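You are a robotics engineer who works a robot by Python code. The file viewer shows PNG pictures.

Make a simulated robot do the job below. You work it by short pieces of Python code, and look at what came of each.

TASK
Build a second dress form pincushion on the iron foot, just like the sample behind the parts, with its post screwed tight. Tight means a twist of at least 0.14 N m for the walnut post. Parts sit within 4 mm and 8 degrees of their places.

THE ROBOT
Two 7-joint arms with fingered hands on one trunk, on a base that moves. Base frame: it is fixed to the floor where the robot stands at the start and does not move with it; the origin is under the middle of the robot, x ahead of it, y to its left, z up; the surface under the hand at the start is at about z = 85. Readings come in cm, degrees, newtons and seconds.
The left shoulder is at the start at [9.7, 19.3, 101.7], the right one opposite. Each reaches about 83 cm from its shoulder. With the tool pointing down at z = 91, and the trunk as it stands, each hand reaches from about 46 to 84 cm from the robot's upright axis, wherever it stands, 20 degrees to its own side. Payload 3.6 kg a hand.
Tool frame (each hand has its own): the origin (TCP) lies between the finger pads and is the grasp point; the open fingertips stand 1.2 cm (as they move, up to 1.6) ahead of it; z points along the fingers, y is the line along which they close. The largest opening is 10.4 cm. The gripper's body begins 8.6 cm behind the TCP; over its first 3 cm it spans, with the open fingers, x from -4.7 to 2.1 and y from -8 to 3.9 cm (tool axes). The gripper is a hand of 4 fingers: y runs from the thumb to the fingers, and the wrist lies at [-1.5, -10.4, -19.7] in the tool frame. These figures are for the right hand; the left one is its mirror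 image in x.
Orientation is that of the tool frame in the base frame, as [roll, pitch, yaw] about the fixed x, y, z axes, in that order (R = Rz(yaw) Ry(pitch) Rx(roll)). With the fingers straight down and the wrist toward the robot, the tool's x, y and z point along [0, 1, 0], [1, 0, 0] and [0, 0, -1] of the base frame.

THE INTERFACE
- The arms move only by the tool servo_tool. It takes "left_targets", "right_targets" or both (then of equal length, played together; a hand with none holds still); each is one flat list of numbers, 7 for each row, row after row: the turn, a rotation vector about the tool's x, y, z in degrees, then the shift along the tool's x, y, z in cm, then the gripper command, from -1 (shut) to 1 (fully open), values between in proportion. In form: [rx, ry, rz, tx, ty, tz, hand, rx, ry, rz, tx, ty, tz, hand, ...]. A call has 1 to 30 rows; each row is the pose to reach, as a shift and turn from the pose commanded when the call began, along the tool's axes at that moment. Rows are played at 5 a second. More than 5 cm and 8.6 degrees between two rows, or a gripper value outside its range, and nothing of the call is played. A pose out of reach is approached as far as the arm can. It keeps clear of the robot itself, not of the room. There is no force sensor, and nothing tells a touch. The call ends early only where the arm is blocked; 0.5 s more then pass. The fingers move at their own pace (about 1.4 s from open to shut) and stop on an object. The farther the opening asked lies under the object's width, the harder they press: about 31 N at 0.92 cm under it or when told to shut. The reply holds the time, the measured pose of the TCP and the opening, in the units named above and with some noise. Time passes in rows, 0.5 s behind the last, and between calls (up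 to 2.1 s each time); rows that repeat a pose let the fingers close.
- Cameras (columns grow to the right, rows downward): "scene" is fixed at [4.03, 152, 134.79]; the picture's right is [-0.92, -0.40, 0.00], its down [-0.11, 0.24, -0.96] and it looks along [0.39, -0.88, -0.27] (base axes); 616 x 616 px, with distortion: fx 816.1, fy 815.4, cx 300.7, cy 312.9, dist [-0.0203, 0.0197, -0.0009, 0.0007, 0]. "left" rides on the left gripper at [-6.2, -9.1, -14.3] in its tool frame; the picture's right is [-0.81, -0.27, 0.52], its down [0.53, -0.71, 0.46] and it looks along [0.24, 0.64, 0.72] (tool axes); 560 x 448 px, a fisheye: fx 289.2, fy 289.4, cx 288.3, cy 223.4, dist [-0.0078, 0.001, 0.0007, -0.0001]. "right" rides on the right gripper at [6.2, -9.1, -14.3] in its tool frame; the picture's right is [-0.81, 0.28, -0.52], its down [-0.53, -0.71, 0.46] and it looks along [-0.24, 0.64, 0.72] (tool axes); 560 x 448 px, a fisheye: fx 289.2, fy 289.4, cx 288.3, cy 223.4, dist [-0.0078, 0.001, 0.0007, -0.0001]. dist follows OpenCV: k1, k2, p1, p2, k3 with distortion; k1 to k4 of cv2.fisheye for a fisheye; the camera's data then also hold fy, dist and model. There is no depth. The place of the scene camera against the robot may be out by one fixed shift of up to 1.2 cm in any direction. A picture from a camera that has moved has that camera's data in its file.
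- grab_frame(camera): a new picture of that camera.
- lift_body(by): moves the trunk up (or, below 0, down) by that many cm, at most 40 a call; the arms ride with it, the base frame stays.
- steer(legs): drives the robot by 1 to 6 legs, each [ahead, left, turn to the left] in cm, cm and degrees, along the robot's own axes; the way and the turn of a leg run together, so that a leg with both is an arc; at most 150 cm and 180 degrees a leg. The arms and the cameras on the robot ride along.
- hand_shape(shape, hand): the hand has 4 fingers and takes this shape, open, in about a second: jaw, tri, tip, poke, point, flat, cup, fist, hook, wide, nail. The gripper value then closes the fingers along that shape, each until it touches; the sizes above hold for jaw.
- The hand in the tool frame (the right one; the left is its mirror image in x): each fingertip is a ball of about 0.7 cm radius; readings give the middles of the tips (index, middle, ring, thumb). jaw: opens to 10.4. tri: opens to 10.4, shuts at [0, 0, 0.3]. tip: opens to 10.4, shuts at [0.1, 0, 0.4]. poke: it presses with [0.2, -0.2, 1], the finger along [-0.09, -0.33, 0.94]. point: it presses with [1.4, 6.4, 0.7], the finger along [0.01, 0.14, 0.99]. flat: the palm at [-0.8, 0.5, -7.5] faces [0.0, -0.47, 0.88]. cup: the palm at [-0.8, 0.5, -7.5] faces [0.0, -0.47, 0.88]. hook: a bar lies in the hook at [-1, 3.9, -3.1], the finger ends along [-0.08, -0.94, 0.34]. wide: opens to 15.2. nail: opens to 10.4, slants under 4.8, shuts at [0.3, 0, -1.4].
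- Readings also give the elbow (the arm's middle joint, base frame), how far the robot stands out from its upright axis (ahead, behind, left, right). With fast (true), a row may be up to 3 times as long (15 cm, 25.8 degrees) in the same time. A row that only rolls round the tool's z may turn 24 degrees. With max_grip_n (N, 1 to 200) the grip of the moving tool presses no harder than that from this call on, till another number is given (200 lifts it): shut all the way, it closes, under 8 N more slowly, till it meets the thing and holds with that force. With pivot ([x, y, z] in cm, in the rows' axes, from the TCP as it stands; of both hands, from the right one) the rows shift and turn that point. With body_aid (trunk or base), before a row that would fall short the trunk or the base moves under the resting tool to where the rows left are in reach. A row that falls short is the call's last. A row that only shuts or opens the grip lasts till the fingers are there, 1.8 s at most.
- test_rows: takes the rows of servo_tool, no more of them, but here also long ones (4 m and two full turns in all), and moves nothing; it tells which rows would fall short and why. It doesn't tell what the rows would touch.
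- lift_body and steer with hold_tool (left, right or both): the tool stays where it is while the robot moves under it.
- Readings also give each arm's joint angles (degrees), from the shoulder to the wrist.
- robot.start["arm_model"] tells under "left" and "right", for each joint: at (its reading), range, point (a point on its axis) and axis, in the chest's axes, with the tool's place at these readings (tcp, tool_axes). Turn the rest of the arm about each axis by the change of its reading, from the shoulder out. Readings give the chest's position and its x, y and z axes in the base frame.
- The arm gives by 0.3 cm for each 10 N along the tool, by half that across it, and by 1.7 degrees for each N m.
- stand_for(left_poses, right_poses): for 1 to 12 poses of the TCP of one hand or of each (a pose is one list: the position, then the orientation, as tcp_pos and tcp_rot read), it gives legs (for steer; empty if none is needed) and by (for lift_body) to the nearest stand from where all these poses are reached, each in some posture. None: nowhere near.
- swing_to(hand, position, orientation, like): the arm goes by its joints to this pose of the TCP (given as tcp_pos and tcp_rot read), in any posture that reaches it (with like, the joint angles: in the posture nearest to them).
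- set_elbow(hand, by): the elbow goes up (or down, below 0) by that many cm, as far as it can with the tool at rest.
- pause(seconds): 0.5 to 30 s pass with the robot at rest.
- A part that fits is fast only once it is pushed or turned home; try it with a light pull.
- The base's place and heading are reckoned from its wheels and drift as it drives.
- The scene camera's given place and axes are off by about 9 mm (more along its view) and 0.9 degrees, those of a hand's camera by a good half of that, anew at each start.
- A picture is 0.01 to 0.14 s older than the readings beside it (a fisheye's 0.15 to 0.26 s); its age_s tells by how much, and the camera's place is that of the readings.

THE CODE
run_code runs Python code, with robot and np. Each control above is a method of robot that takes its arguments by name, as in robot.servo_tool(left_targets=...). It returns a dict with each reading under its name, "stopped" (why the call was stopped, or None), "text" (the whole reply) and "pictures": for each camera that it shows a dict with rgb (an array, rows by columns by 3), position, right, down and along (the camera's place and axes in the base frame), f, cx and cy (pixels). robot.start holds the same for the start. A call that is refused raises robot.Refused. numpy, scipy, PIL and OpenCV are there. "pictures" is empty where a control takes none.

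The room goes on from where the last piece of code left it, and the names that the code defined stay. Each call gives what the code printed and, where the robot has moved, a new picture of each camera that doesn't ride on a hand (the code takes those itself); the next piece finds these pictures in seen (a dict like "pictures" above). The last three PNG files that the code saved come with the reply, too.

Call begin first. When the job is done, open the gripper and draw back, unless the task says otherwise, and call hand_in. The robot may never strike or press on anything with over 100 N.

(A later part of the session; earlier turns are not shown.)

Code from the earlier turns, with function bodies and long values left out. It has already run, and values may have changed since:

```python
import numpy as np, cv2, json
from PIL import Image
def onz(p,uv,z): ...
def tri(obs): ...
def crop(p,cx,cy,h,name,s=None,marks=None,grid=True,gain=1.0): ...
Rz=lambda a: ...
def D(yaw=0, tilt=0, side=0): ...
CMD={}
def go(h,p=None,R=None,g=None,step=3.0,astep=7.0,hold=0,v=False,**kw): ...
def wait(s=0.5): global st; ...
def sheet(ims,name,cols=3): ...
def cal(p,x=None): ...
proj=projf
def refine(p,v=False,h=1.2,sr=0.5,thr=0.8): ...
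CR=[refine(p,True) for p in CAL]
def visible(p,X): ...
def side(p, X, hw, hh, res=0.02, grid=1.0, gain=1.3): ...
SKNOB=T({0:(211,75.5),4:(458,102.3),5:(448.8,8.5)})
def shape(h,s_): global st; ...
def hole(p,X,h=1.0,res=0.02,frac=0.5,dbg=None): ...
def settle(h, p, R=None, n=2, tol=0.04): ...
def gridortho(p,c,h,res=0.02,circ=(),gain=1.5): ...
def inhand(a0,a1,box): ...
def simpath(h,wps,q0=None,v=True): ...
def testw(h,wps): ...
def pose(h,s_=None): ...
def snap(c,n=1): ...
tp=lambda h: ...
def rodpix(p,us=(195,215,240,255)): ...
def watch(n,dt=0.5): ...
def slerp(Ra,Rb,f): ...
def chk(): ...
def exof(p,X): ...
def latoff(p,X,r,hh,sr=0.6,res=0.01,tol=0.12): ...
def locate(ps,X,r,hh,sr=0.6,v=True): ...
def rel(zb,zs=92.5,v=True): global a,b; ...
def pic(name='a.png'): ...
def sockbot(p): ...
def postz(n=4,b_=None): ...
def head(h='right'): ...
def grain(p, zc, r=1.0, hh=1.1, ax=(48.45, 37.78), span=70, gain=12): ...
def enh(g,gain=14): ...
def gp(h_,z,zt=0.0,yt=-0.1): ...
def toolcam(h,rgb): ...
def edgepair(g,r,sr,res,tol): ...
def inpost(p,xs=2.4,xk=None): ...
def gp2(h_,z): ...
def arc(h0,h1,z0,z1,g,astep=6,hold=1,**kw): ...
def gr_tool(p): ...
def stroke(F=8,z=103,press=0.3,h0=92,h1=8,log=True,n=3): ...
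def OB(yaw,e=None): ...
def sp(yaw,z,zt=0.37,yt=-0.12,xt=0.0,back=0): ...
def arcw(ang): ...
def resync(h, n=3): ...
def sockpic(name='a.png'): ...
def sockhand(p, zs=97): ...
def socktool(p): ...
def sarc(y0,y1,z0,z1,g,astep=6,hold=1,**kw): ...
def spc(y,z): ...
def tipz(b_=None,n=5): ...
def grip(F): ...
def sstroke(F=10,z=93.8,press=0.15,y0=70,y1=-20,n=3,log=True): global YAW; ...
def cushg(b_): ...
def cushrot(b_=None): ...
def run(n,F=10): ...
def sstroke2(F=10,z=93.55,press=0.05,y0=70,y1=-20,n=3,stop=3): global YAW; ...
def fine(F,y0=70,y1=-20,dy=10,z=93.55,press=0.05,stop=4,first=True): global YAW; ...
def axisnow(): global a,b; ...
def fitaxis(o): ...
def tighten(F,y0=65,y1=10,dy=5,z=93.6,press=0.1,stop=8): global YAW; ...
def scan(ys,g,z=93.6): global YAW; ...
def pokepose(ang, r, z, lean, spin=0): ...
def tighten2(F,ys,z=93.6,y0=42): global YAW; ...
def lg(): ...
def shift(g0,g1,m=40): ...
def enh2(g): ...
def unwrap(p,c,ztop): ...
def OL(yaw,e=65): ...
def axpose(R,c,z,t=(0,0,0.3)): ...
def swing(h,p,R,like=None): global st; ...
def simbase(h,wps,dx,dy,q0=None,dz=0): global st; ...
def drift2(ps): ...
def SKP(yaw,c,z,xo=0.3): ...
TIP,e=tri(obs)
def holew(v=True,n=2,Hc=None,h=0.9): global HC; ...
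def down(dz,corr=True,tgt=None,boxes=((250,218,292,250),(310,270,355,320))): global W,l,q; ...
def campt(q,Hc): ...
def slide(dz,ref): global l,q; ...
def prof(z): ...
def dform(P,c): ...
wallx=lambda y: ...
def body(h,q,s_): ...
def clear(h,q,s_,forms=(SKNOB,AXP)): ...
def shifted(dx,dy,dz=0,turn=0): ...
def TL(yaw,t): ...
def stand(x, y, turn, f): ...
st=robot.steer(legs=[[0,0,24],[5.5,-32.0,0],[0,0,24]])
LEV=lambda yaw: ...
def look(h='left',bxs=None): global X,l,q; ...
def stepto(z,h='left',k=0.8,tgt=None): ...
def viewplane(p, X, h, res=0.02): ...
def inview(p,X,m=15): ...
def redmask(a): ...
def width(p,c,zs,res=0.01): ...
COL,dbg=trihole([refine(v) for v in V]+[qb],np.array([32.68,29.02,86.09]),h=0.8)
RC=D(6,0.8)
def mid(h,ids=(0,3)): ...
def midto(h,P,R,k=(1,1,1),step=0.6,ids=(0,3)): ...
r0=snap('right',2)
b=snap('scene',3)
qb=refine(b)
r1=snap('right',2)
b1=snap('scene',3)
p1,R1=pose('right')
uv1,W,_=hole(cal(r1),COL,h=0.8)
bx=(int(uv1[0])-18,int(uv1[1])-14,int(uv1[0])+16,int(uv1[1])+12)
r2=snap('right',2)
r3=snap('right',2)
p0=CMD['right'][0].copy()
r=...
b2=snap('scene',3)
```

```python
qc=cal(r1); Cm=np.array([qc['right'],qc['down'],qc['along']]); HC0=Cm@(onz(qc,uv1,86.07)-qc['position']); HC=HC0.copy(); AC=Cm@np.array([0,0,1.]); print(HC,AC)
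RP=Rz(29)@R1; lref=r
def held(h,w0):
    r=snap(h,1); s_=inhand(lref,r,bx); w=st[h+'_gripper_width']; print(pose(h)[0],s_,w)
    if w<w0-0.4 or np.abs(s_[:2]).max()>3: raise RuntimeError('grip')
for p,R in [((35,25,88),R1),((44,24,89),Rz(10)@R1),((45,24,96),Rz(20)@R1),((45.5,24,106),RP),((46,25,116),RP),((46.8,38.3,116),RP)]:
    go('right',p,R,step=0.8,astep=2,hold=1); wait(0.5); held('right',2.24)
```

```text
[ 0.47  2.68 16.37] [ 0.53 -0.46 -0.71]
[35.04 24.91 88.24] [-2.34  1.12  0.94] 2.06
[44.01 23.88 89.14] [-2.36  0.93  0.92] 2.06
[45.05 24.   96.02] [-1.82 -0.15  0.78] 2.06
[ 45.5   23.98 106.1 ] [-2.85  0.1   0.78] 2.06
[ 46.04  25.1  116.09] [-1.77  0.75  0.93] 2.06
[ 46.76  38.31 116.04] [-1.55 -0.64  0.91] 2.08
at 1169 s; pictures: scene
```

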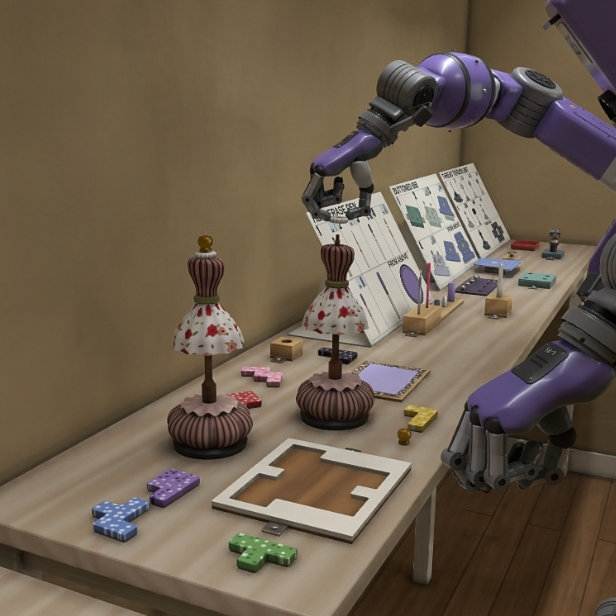

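```python
l=snap('right',2); q=refine(l,True); X=campt(q,HC); uv,W,dia=hole(q,X,h=0.8); print(X,W,dia,uv)
b=snap('scene',4); qb=refine(b)
sheet([side(qb,[TIP[0],TIP[1],116],3.5,3.5,0.01,gain=1.2),crop(l,285,280,44,None,s=8,marks=np.r_[proj(q,[TIP,TIP-[0,0,1.5]]),[uv]],gain=1.3)],'a.png',2)
```

```text
refine 10 [ 0.06  0.11 -0.08 -0.05 -0.04 -0.09] 0.1
[ 46.53  38.3  117.59] [ 46.36  38.36 117.59] 0.7347472810209704 [293.94 270.51]
at 1169 s; pictures: a.png
```

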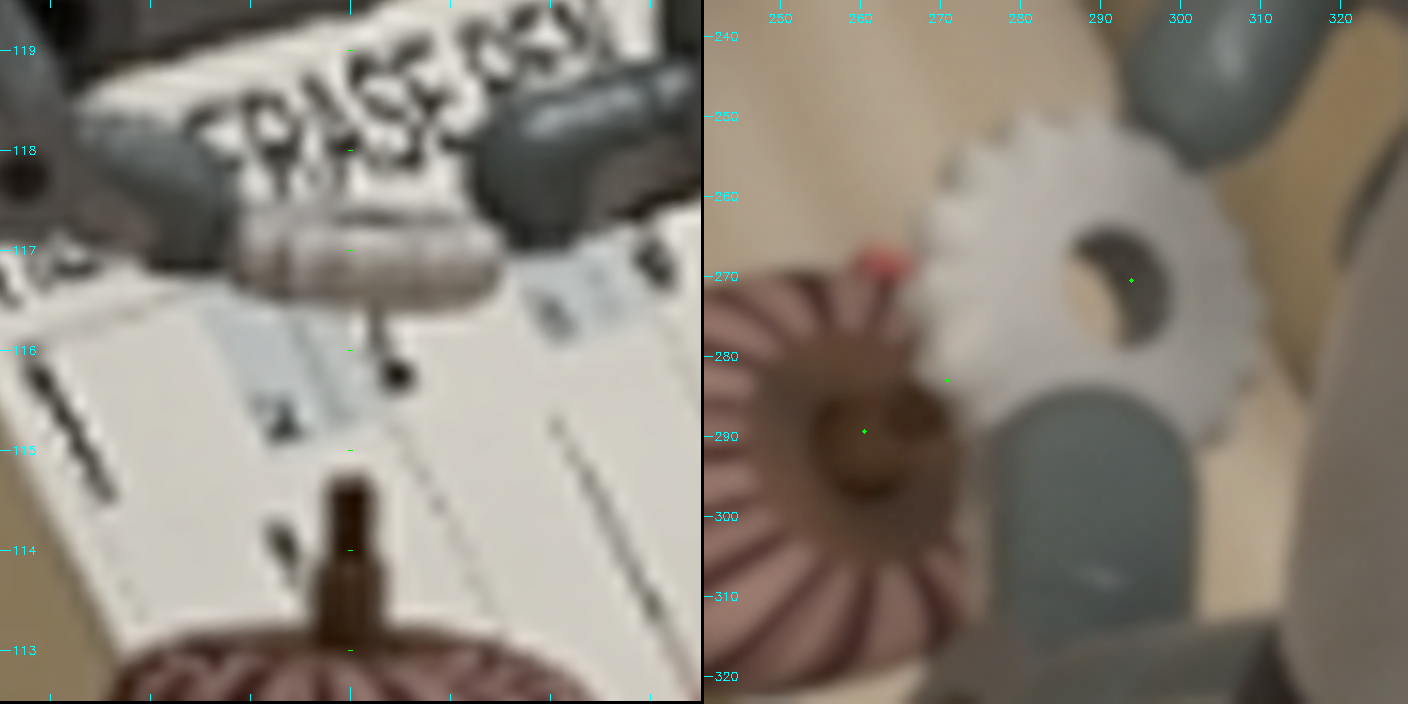

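```python
ex=exof(qb,np.array([TIP[0],TIP[1],116])); Ps=np.array([TIP[0],TIP[1],117.35])+0.22*ex
Xt,e=tri([(q,np.array([292.1,271.75])),(qb,proj(qb,Ps)[0])]); print(Xt,e)
Xb=Xt+[0.11,0.01,-0.8]
Cm=np.array([q['right'],q['down'],q['along']]); HC=Cm@(Xb-q['position']); X=Xb; lref=l; bx=(275,255,305,282)
TG=np.array([46.62,38.38,0])
stepto(115.15,'right',k=1,tgt=TG)
b=snap('scene',3); qb=refine(b)
sheet([side(qb,[TIP[0],TIP[1],115],3.5,3.5,0.01,gain=1.2),crop(l,285,280,44,None,s=8,marks=proj(q,[TIP,TIP-[0,0,1.5],X]),gain=1.3)],'a.png',2)
```

```text
[ 46.41  38.35 117.34] [array([ 0.1, -0.1]), array([0., 0.])]
X [ 46.6   38.32 115.27] off [-0.01 -0.14] tcp [ 46.86  38.31 114.64] [-0.48  0.11  0.94] 2.08
at 1171 s; pictures: scene, a.png
```

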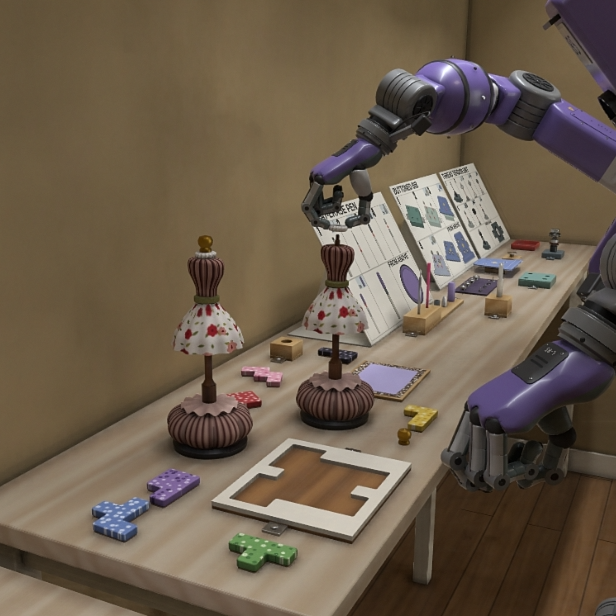

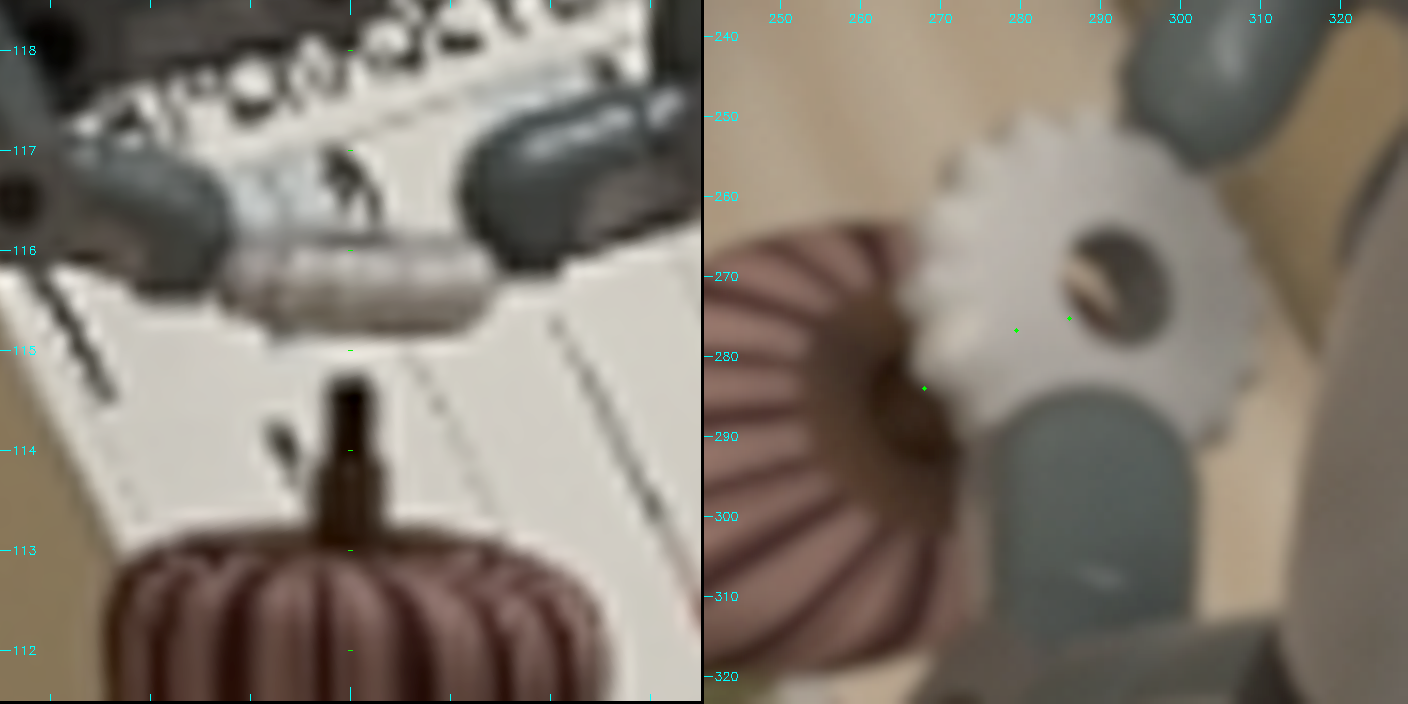

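```python
TG=np.array([46.61,38.30,0])
stepto(114.1,'right',k=0.8,tgt=TG)
b=snap('scene',3); qb=refine(b)
sheet([side(qb,[TIP[0],TIP[1],115],3.5,3.5,0.01,gain=1.2),crop(l,285,280,44,None,s=8,gain=1.3)],'a.png',2)
```

```text
X [ 46.69  38.3  114.11] off [ 0.08 -0.16] tcp [ 46.93  38.25 113.54] [-1.36  0.56  0.92] 2.08
at 1172 s; pictures: scene, a.png
```

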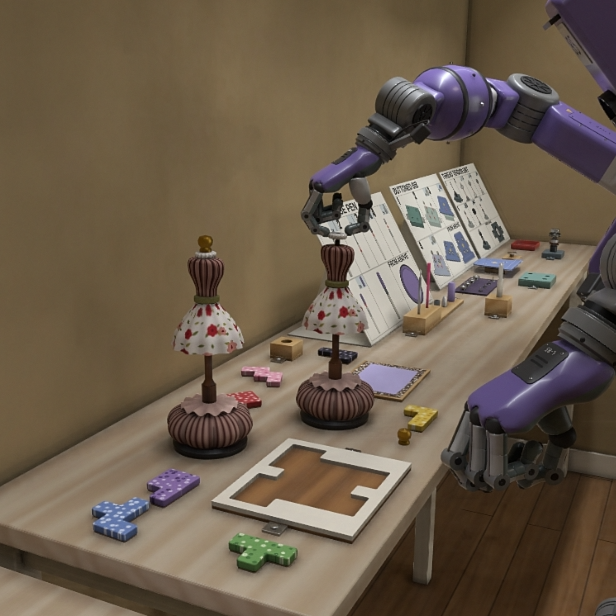

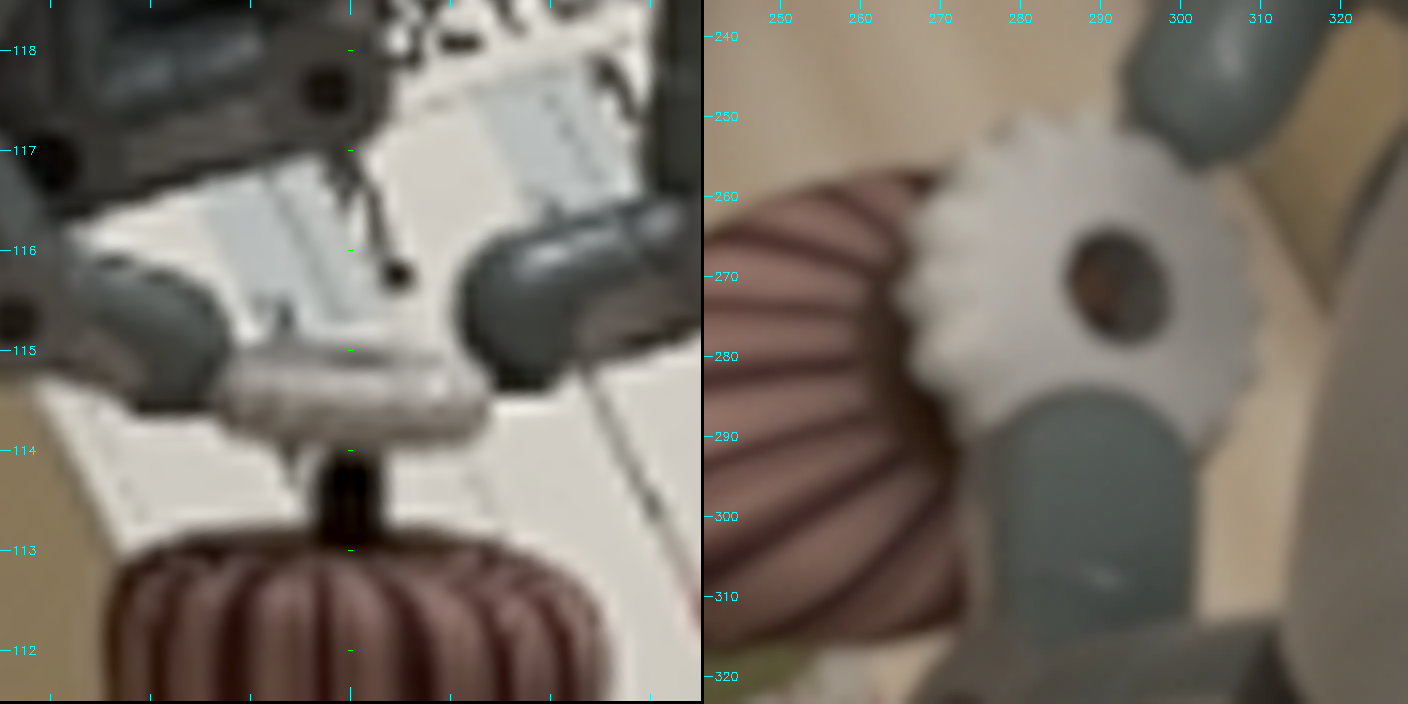

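```python
TG=np.array([46.66,38.32,0])
stepto(113.7,'right',k=0.6,tgt=TG); stepto(113.35,'right',k=0.6,tgt=TG)
b=snap('scene',3); qb=refine(b); ims=[side(qb,[TIP[0],TIP[1],114.5],3.5,3,0.012,gain=1.2)]
go('right',g=-0.25,hold=3,v=True); wait(0.5)
b=snap('scene',3); qb=refine(b); ims.append(side(qb,[TIP[0],TIP[1],114.5],3.5,3,0.012,gain=1.2))
l=snap('right',2); ims.append(crop(l,285,280,42,None,s=6,gain=1.3))
sheet(ims,'a.png',3)
```

```text
X [ 46.64  38.25 113.65] off [ 0.02 -0.21] tcp [ 46.93  38.09 113.05] [-1.28  0.56  0.92] 2.08
X [ 46.65  38.41 113.39] off [ 0.04 -0.05] tcp [ 46.85  38.35 112.78] [-1.07  0.46  0.9 ] 2.08
right at [46.64, 38.41, 112.79] [179.3, -0.1, 125.5] err [-0.05 -0.    0.07] [-0.08 -0.06  0.  ] w 4.03 q [ 147.   14. -103.   86.   95.  -57.   41.]
at 1177 s; pictures: scene, a.png
```

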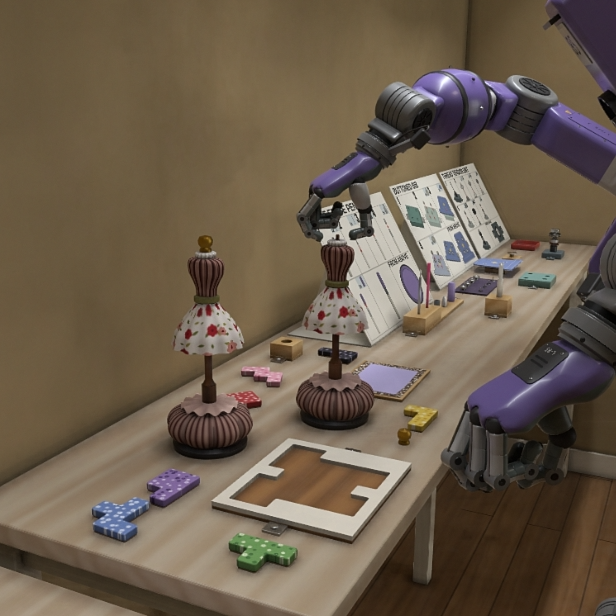

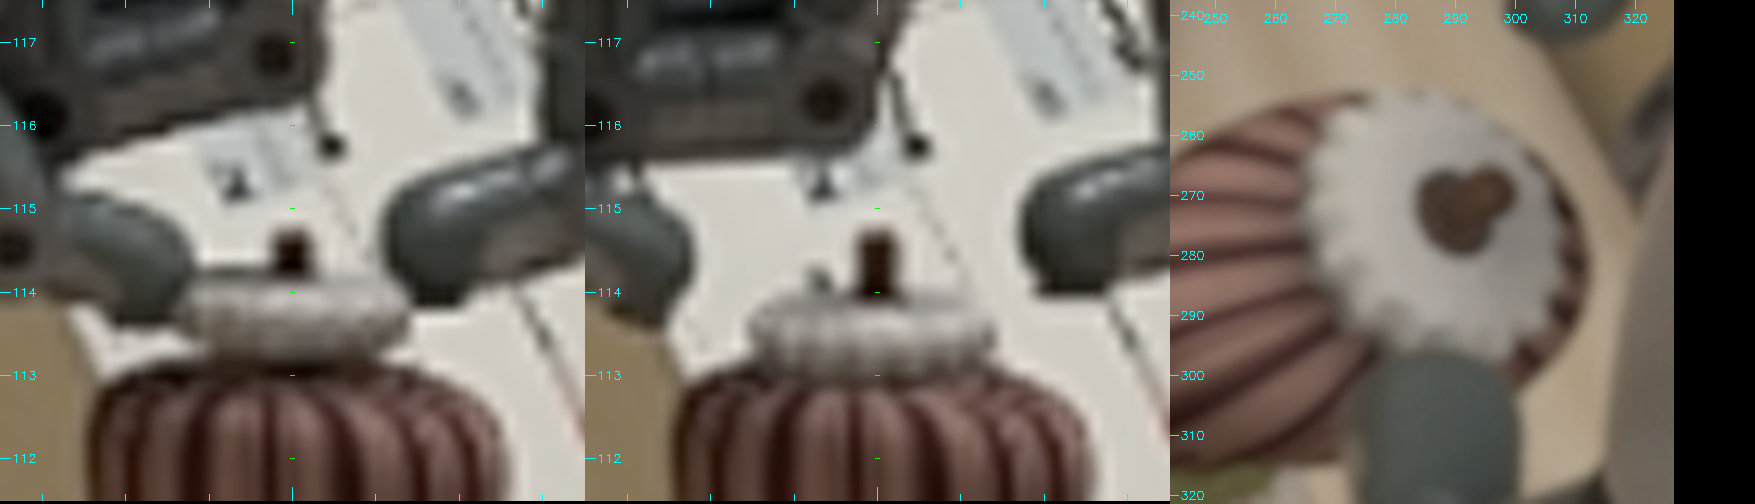

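```python
p0=CMD['right'][0].copy()
go('right',p0+[0,0,2.5],step=0.8); go('right',p0+[0,0,6],step=1.5); go('right',[38,20,118],D(35),step=2.5); go('right',[36,8,112],D(40))
resync('left'); shape('left','tri'); 
go('left',[22,76,112],D(10,10),g=-0.3,v=True)
# two like views: camera about 19 cm from each collar, 20 degrees above it
RV=D(-15,30); co=RV@np.array([-6.2,-9.1,-14.3]); print(co)
rel=np.array([-14.,13.,7.]); 
wps=[(np.array([SKNOB[0],SKNOB[1],113.6])+rel-co,RV),(np.array([TIP[0],TIP[1],113.6])+rel-co,RV)]
print(wps[0][0],wps[1][0]); print(testw('left',wps)); simpath('left',wps)
```

```text
9.13 [[-0.89, 5.58, 0.41], [0.96, 5.26, 0.46], [2.51, -0.75, -5.64], [-0.13, -5.71, 0.24]]
left at [21.4, 75.99, 111.9] [170.1, -0.3, 100.6] err [-0.12  0.11 -0.1 ] [0.28 0.15 0.19] w 3.62 q [-31.  58. 102. 130.  88. -85.  16.]
[-16.12  -2.1    7.83]
[ 61.58  70.8  112.77] [ 48.74  53.56 112.77]
6
every row is in reach
left fingertips at the last pose, as now bent (base frame): [[50.7, 52.4, 113.6], [51.2, 54.1, 113.7], [45.9, 57.1, 117.2], [46.6, 54.3, 111.2]]
[ 61.58  70.8  112.77] [-50. 118.  84.  63. 118. -33. -27.] err 0.01 elb [ 15.  74. 121.] wr [ 44.  77. 125.]
[ 48.74  53.56 112.77] [-34. 105.  72. 120.  57. -39.  49.] err 0.01 elb [  8.  78. 122.] wr [ 31.  60. 125.]
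at 1186 s; pictures: scene
```

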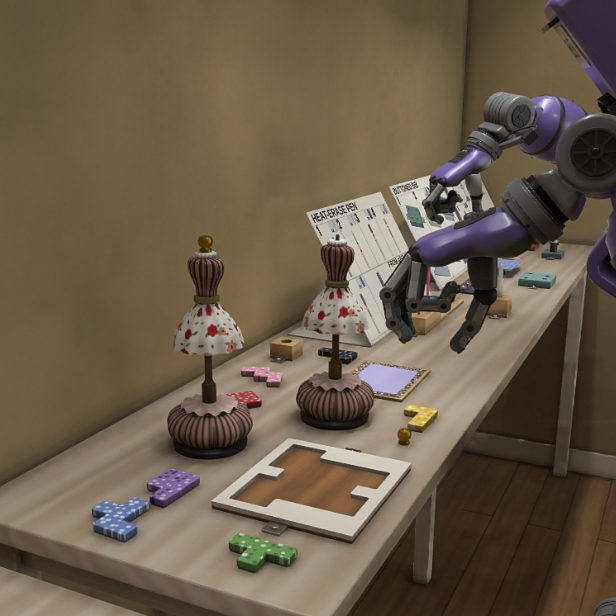

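```python
go('left',[44,72,113],RV); go('left',*wps[0],step=2,hold=1); wait(0.5); va=refine(snap('left',5),True)
go('left',[44,70,113],RV,step=2); go('left',[43,56,113],RV,step=2); go('left',*wps[1],step=1.5,hold=1); wait(0.5); vb=refine(snap('left',5),True)
go('left',[40,58,114],RV,step=2)
sheet([viewplane(va,[SKNOB[0],SKNOB[1],113.9],2.6,0.007),viewplane(vb,[TIP[0],TIP[1],113.9],2.6,0.007)],'a.png',2)
```

```text
few 0
few 0
at 1198 s; pictures: scene, a.png
```

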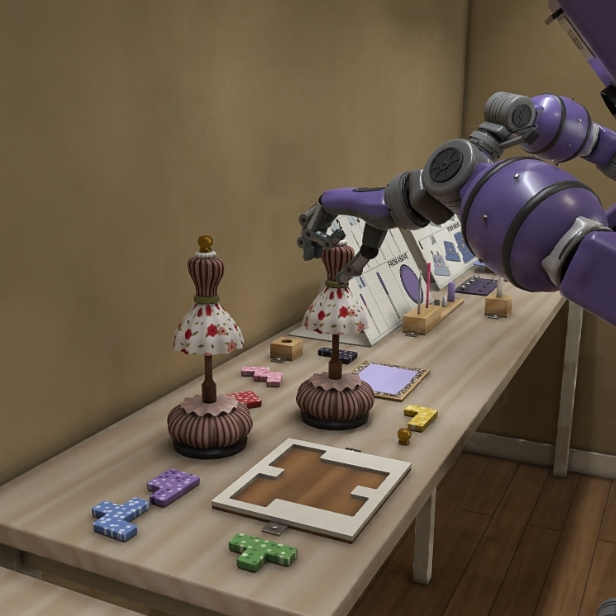

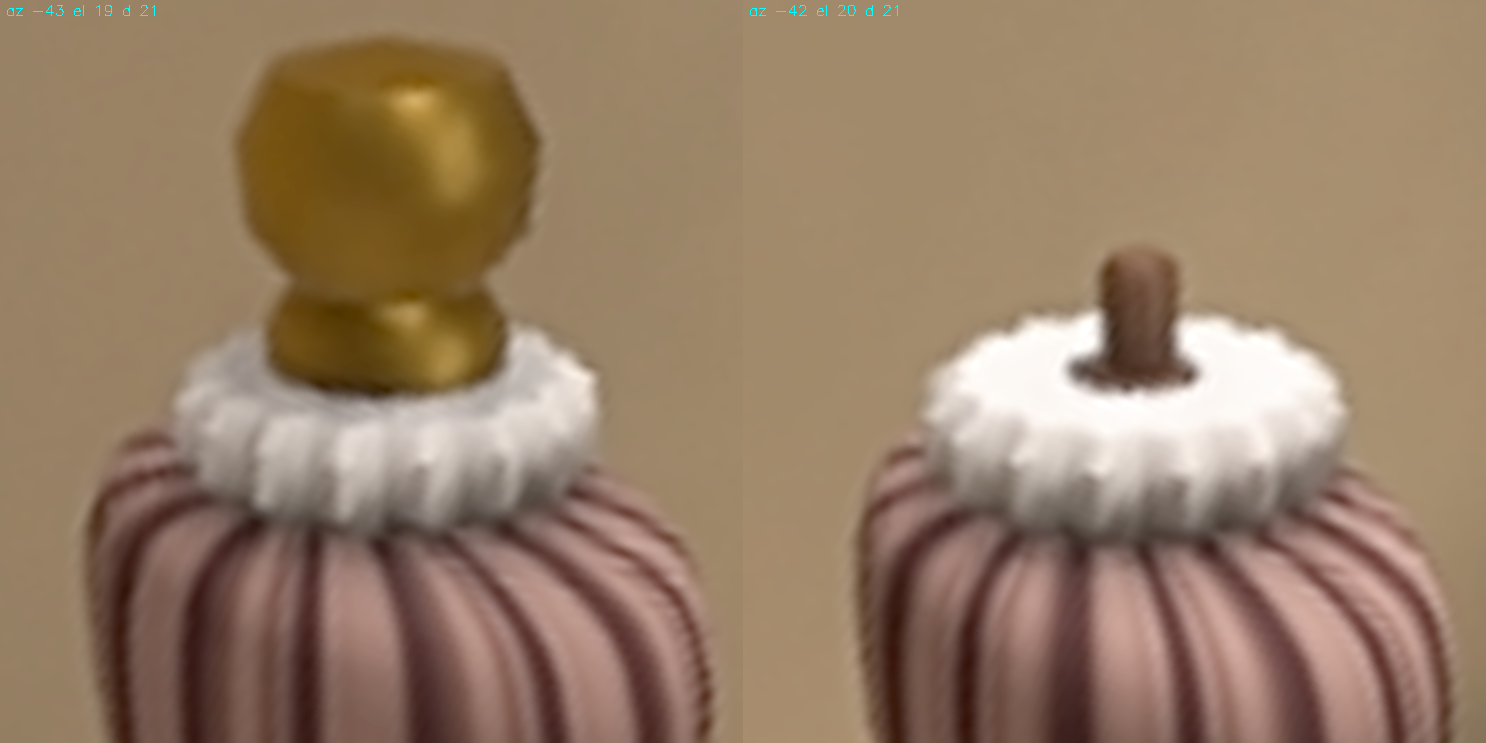

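```python
rel=np.array([-15.,10.,0.3])
pa_=np.array([SKNOB[0],SKNOB[1],113.6])+rel-co; pb_=np.array([TIP[0],TIP[1],113.6])+rel-co; print(pa_,pb_)
wps=[(np.array([41,52,107.]),RV),(pb_,RV),(np.array([41,52,107.]),RV),(np.array([43,69,107.]),RV),(pa_,RV),(np.array([43,70,108.]),RV)]
print(testw('left',wps))
go('left',*wps[0],step=2); go('left',*wps[1],step=1.5,hold=1); wait(0.5); vb=cal(snap('left',6))
go('left',*wps[2],step=2); go('left',*wps[3],step=2.5); go('left',*wps[4],step=2,hold=1); wait(0.5); va=cal(snap('left',6))
go('left',*wps[5],step=2)
sheet([viewplane(va,[SKNOB[0],SKNOB[1],114.2],2.6,0.006),viewplane(vb,[TIP[0],TIP[1],114.2],2.6,0.006)],'a.png',2)
```

```text
[ 60.58  67.8  106.07] [ 47.74  50.56 106.07]
9
every row is in reach
left fingertips at the last pose, as now bent (base frame): [[44.8, 68.8, 108.9], [45.3, 70.5, 108.9], [40.0, 73.5, 112.4], [40.6, 70.7, 106.4]]
at 1210 s; pictures: scene, a.png
```

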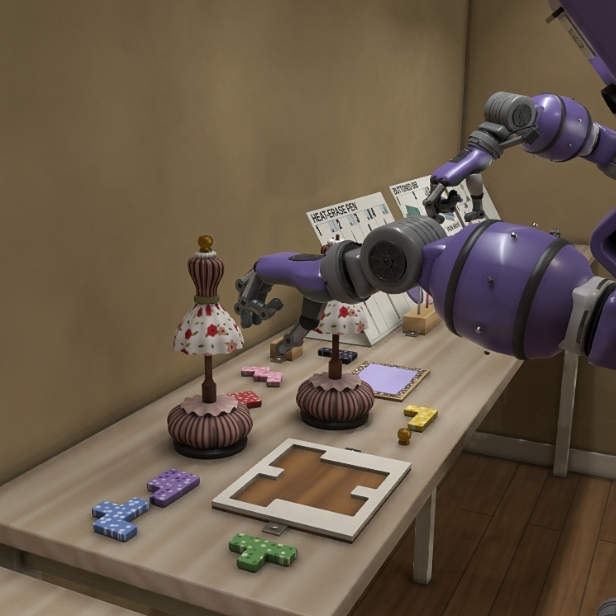

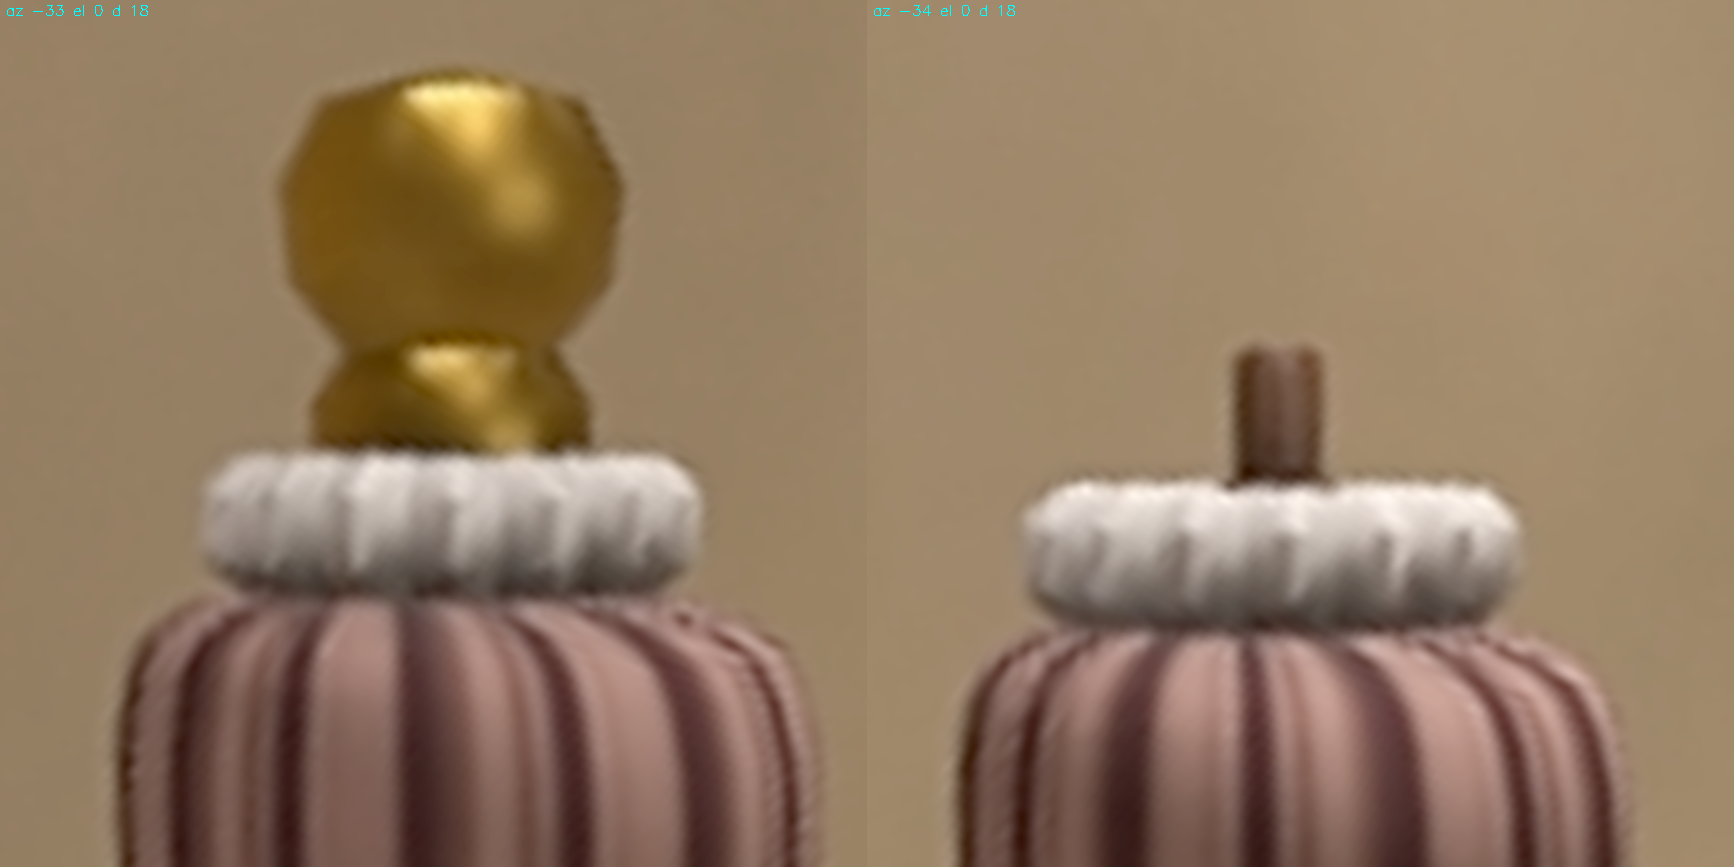

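```python
from scipy.ndimage import map_coordinates, gaussian_filter1d
T=np.radians(np.arange(0,360,0.5))
def ring(p,c,ztop,phi,dz=0.5,sc=0.96,a=2.87,b=1.88,nz=0.35):
    P=np.c_[a*sc*np.cos(T),b*sc*np.sin(T),0*T]@Rz(phi).T+[c[0],c[1],ztop-dz]
    N=np.c_[np.cos(T)/a,np.sin(T)/b,0*T]@Rz(phi).T; N/=np.linalg.norm(N,axis=1)[:,None]; N[:,2]=nz; N/=np.linalg.norm(N,axis=1)[:,None]
    v=p['position']-P; v/=np.linalg.norm(v,axis=1)[:,None]; w=(v*N).sum(1)
    uv=proj(p,P); g=map_coordinates(np.log(p['rgb'][...,0].astype(float)+8),[uv[:,1],uv[:,0]],order=3)
    return g-gaussian_filter1d(g,25,mode='wrap'),w
BOD0=np.array([31.07,19.13])
acc=np.zeros(720);ws=np.zeros(720); rows_=[]
for p in CR:
    if not visible(p,[31.07,19.13,90]): continue
    g,w=ring(p,BOD0,90.53,22); w=np.clip(w-0.35,0,1)/np.linalg.norm(p['position']-[31,19,90])**2; acc+=g*w; ws+=w; rows_.append(np.where(w>0,g,0))
P0=acc/(ws+1e-9)
img=np.clip(128+400*np.array(rows_+[P0]*3),0,255).astype(np.uint8); Image.fromarray(cv2.resize(img,None,fx=2,fy=16,interpolation=0)).save('a.png')
def fitphi(p,c,ztop):
    out=[]
    for phi in np.arange(-40,320,0.5):
        g,w=ring(p,c,ztop,phi); m=w>0.55; out.append(np.corrcoef(g[m],P0[m])[0,1] if m.sum()>20 else 0)
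    out=np.array(out); ph=np.arange(-40,320,0.5); pk=[i for i in range(1,719) if out[i]>out[i-1] and out[i]>=out[i+1] and (abs(ph[i]+10)<28 or abs(ph[i]-170)<28)]
    return [(ph[i],round(out[i],2)) for i in sorted(pk,key=lambda i:-out[i])[:4]]
print('sample',fitphi(va,[SKNOB[0],SKNOB[1]],113.2)); print('ours',fitphi(vb,TIP,113.05))
```

```text
sample [(np.float64(172.0), np.float64(0.94)), (np.float64(142.5), np.float64(0.76)), (np.float64(156.5), np.float64(0.69)), (np.float64(-16.5), np.float64(0.66))]
ours [(np.float64(152.0), np.float64(0.81)), (np.float64(166.5), np.float64(0.8)), (np.float64(-21.5), np.float64(0.76)), (np.float64(-35.0), np.float64(0.59))]
at 1210 s; pictures: a.png
```

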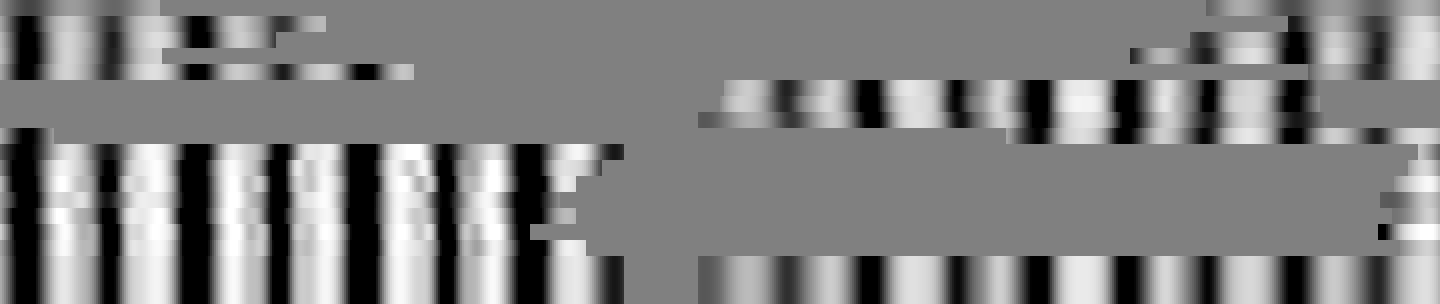

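```python
td=np.degrees(T); tt=np.where(td>270.4,td-360,td); per=42.3
ph=((tt-7)%per)/per; ref=(td<135)&(td>5)
bins=np.array([P0[ref&(np.minimum(abs(ph-k/24),1-abs(ph-k/24))<0.035)].mean() for k in range(24)])
P0=np.interp(ph*24,np.arange(25),np.r_[bins,bins[0]])
def exv(p,c): d=np.array([c[0],c[1],114.2])-p['position']; d/=np.linalg.norm(d); e=np.cross(d,[0,0,1.]); return e/np.linalg.norm(e)
cs=np.array([SKNOB[0],SKNOB[1],0])+0.11*exv(va,SKNOB); co_=np.array([TIP[0],TIP[1],0])-0.12*exv(vb,TIP)
print('sample',fitphi(va,cs,113.21)); print('ours',fitphi(vb,co_,113.02))
for dz in [0.0]:
    print('scene',fitphi(qb,SKNOB,113.15))
```

```text
sample [(np.float64(169.0), np.float64(0.93)), (np.float64(-3.0), np.float64(0.89)), (np.float64(-18.5), np.float64(0.68)), (np.float64(154.0), np.float64(0.61))]
ours [(np.float64(-18.0), np.float64(0.92)), (np.float64(169.0), np.float64(0.84)), (np.float64(154.5), np.float64(0.81)), (np.float64(-32.5), np.float64(0.65))]
scene [(np.float64(167.5), np.float64(0.94)), (np.float64(-1.0), np.float64(0.58)), (np.float64(-22.0), np.float64(0.47)), (np.float64(149.0), np.float64(0.09))]
at 1210 s; pictures: none, as the robot has not moved
```

```python
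resync('left'); go('left',[26,80,108],D(10,10)); go('left',[12,88,102],D(35))
shape('right','tri'); resync('right')
go('right',[40,24,120],D(60),g=0.05,max_grip_n=3); go('right',[46.65,38.48,118.5],D(72),step=2,hold=1); settle('right',[46.65,38.48,118.5],D(72))
go('right',CMD['right'][0]+[0,0,-6.25],step=0.8,hold=1); settle('right',[46.65,38.48,112.25],D(72),n=1); wait(0.5)
r0=snap('right',2); q=refine(r0,True); pm,Rm=pose('right'); cq=cal(r0)
# TCP in the landmark frame
Cq=np.array([q['right'],q['down'],q['along']]); Cc=np.array([cq['right'],cq['down'],cq['along']]); print(q['position']+Cq.T@Cc@(pm-cq['position']),tp('right'))
b=snap('scene',3); qb=refine(b)
sheet([side(qb,[TIP[0],TIP[1],113],5,4.5,0.0125,gain=1.3),gridortho(q,[TIP[0],TIP[1],111.9],5,0.014)],'a.png',2)
```

```text
9.54 [[0.73, 5.57, 0.34], [-0.8, 5.47, 0.38], [-2.52, -0.68, -5.61], [0.11, -5.77, 0.21]]
right settled [ 46.59  38.44 118.54] [-0.06 -0.04  0.04] [0.12 0.38 0.19] w 5.47
right settled [ 46.64  38.47 112.32] [-0.01 -0.01  0.07] [ 0.29 -0.09 -0.31] w 5.47
refine 11 [ 0.02  0.08 -0.07  0.04  0.01  0.08] 0.12
[ 46.64  38.38 112.36] [[ 46.85  41.98 111.94]
 [ 48.59  41.41 111.92]
 [ 48.81  37.01 117.94]
 [ 45.51  35.06 112.11]]
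at 1223 s; pictures: scene, a.png
```

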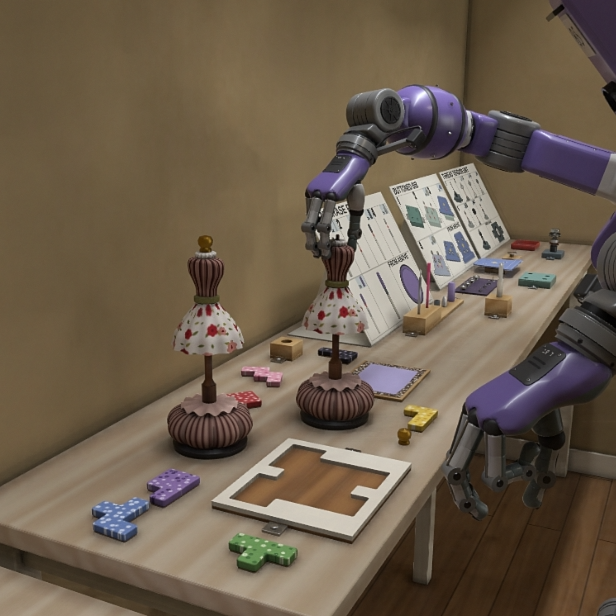

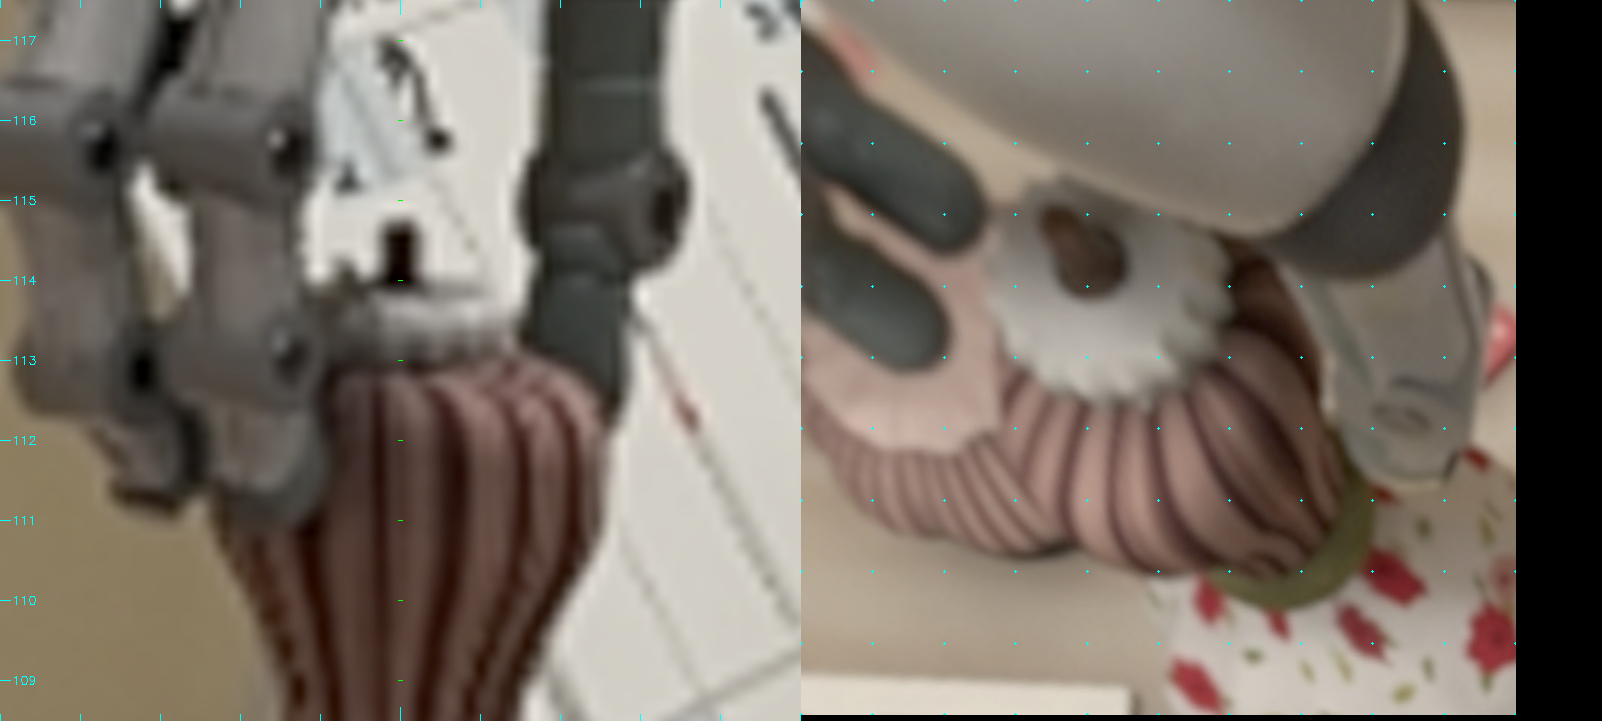

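```python
def phi_now(p,c=None):
    c=TIP if c is None else c
    return fitphi(p,c,113.1)
print('before',phi_now(q),phi_now(qb))
go('right',g=-1,hold=4,max_grip_n=3,v=True); wait(0.5)
r1=snap('right',2); q=refine(r1); print('closed',phi_now(q))
p0,R0=CMD['right']
go('right',p0+[0,0,0.12],R0,hold=1); go('right',p0+[0,0,0.12],Rz(6.5)@R0,astep=2,hold=1); go('right',p0,Rz(6.5)@R0,hold=1); wait(0.5)
r2=snap('right',2); q=refine(r2); b=snap('scene',3); qb=refine(b); print('turned',phi_now(q),phi_now(qb))
sheet([side(qb,[TIP[0],TIP[1],110],6,7,0.02,gain=1.3),gridortho(q,[TIP[0],TIP[1],111.9],5,0.014)],'a.png',2)
```

```text
before [(np.float64(-16.5), np.float64(0.91)), (np.float64(173.5), np.float64(0.71)), (np.float64(152.0), np.float64(0.44)), (np.float64(3.0), np.float64(0.34))] [(np.float64(152.5), np.float64(0.68)), (np.float64(-18.0), np.float64(0.57)), (np.float64(-37.0), np.float64(0.5)), (np.float64(171.0), np.float64(0.3))]
right at [46.44, 38.57, 112.28] [179.7, 0.0, 162.1] err [-0.08 -0.08 -0.06] [-0.07  0.13  0.06] w 3.03 q [132.  15. -89.  74. 111. -62. -13.]
closed [(np.float64(-14.0), np.float64(0.69)), (np.float64(156.0), np.float64(0.59)), (np.float64(175.5), np.float64(0.54)), (np.float64(5.5), np.float64(0.31))]
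turned [(np.float64(-8.0), np.float64(0.72)), (np.float64(161.5), np.float64(0.58)), (np.float64(181.5), np.float64(0.48)), (np.float64(11.5), np.float64(0.27))] [(np.float64(-10.5), np.float64(0.59)), (np.float64(160.0), np.float64(0.5)), (np.float64(-28.5), np.float64(0.49)), (np.float64(180.5), np.float64(0.36))]
at 1228 s; pictures: scene, a.png
```

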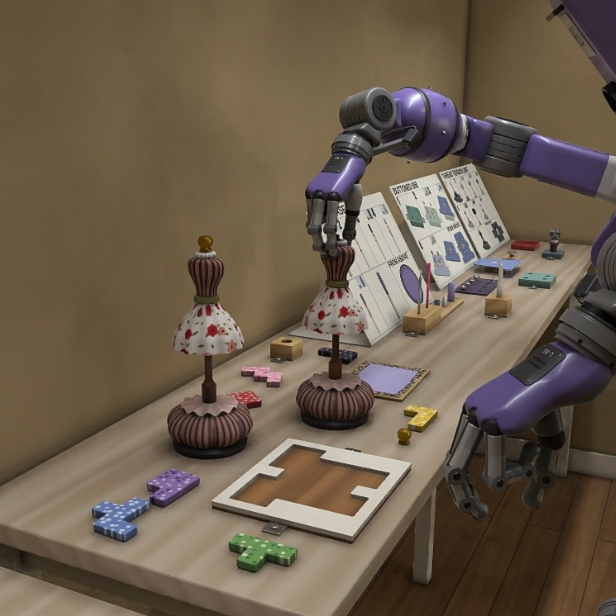

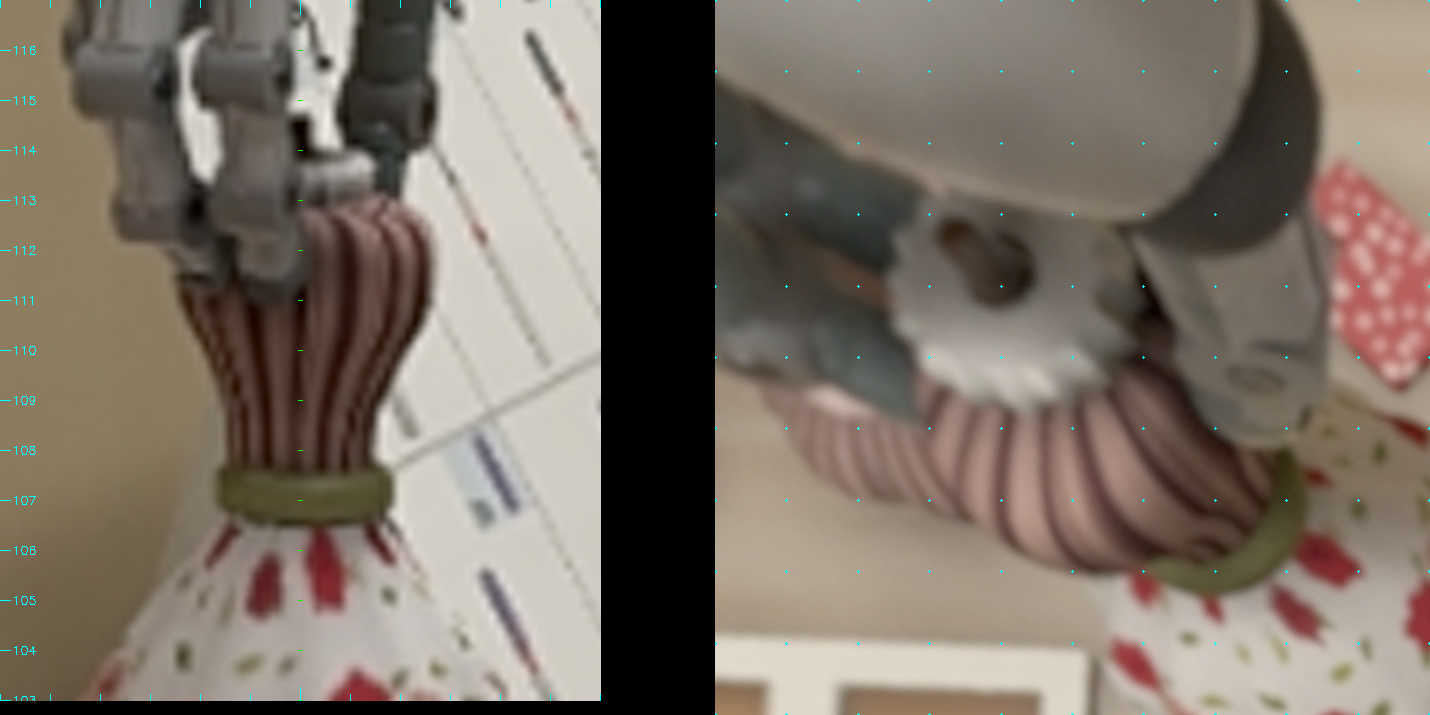

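```python
go('right',g=0.05,hold=3); wait(0.5)
r=snap('right',2); q=refine(r); print('open',phi_now(q))
p0=CMD['right'][0].copy()
go('right',p0+[0,0,3],step=0.8); go('right',p0+[0,0,8],step=1.5); go('right',[34,27,116],D(60),step=2.5,v=True); wait(0.5)
b=snap('scene',5); qb=refine(b); print('ours',phi_now(qb),'sample',fitphi(qb,SKNOB,113.15))
sheet([side(qb,[TIP[0],TIP[1],110],6,7,0.015),side(qb,[SKNOB[0],SKNOB[1],110],6,7,0.015)],'a.png',2)
```

```text
open [(np.float64(-8.0), np.float64(0.95)), (np.float64(182.0), np.float64(0.64)), (np.float64(161.0), np.float64(0.54)), (np.float64(12.0), np.float64(0.26))]
right at [33.8, 26.8, 115.87] [-180.0, 0.2, 150.7] err [-0.07 -0.17 -0.13] [-0.1  -0.17  0.29] w 5.45 q [144.  44. -89. 117. 107. -63.  16.]
ours [(np.float64(-11.5), np.float64(0.98)), (np.float64(157.0), np.float64(0.58)), (np.float64(181.0), np.float64(0.56)), (np.float64(-32.5), np.float64(0.1))] sample [(np.float64(167.5), np.float64(0.94)), (np.float64(-1.0), np.float64(0.58)), (np.float64(-22.5), np.float64(0.46)), (np.float64(148.5), np.float64(0.09))]
at 1236 s; pictures: scene, a.png
```

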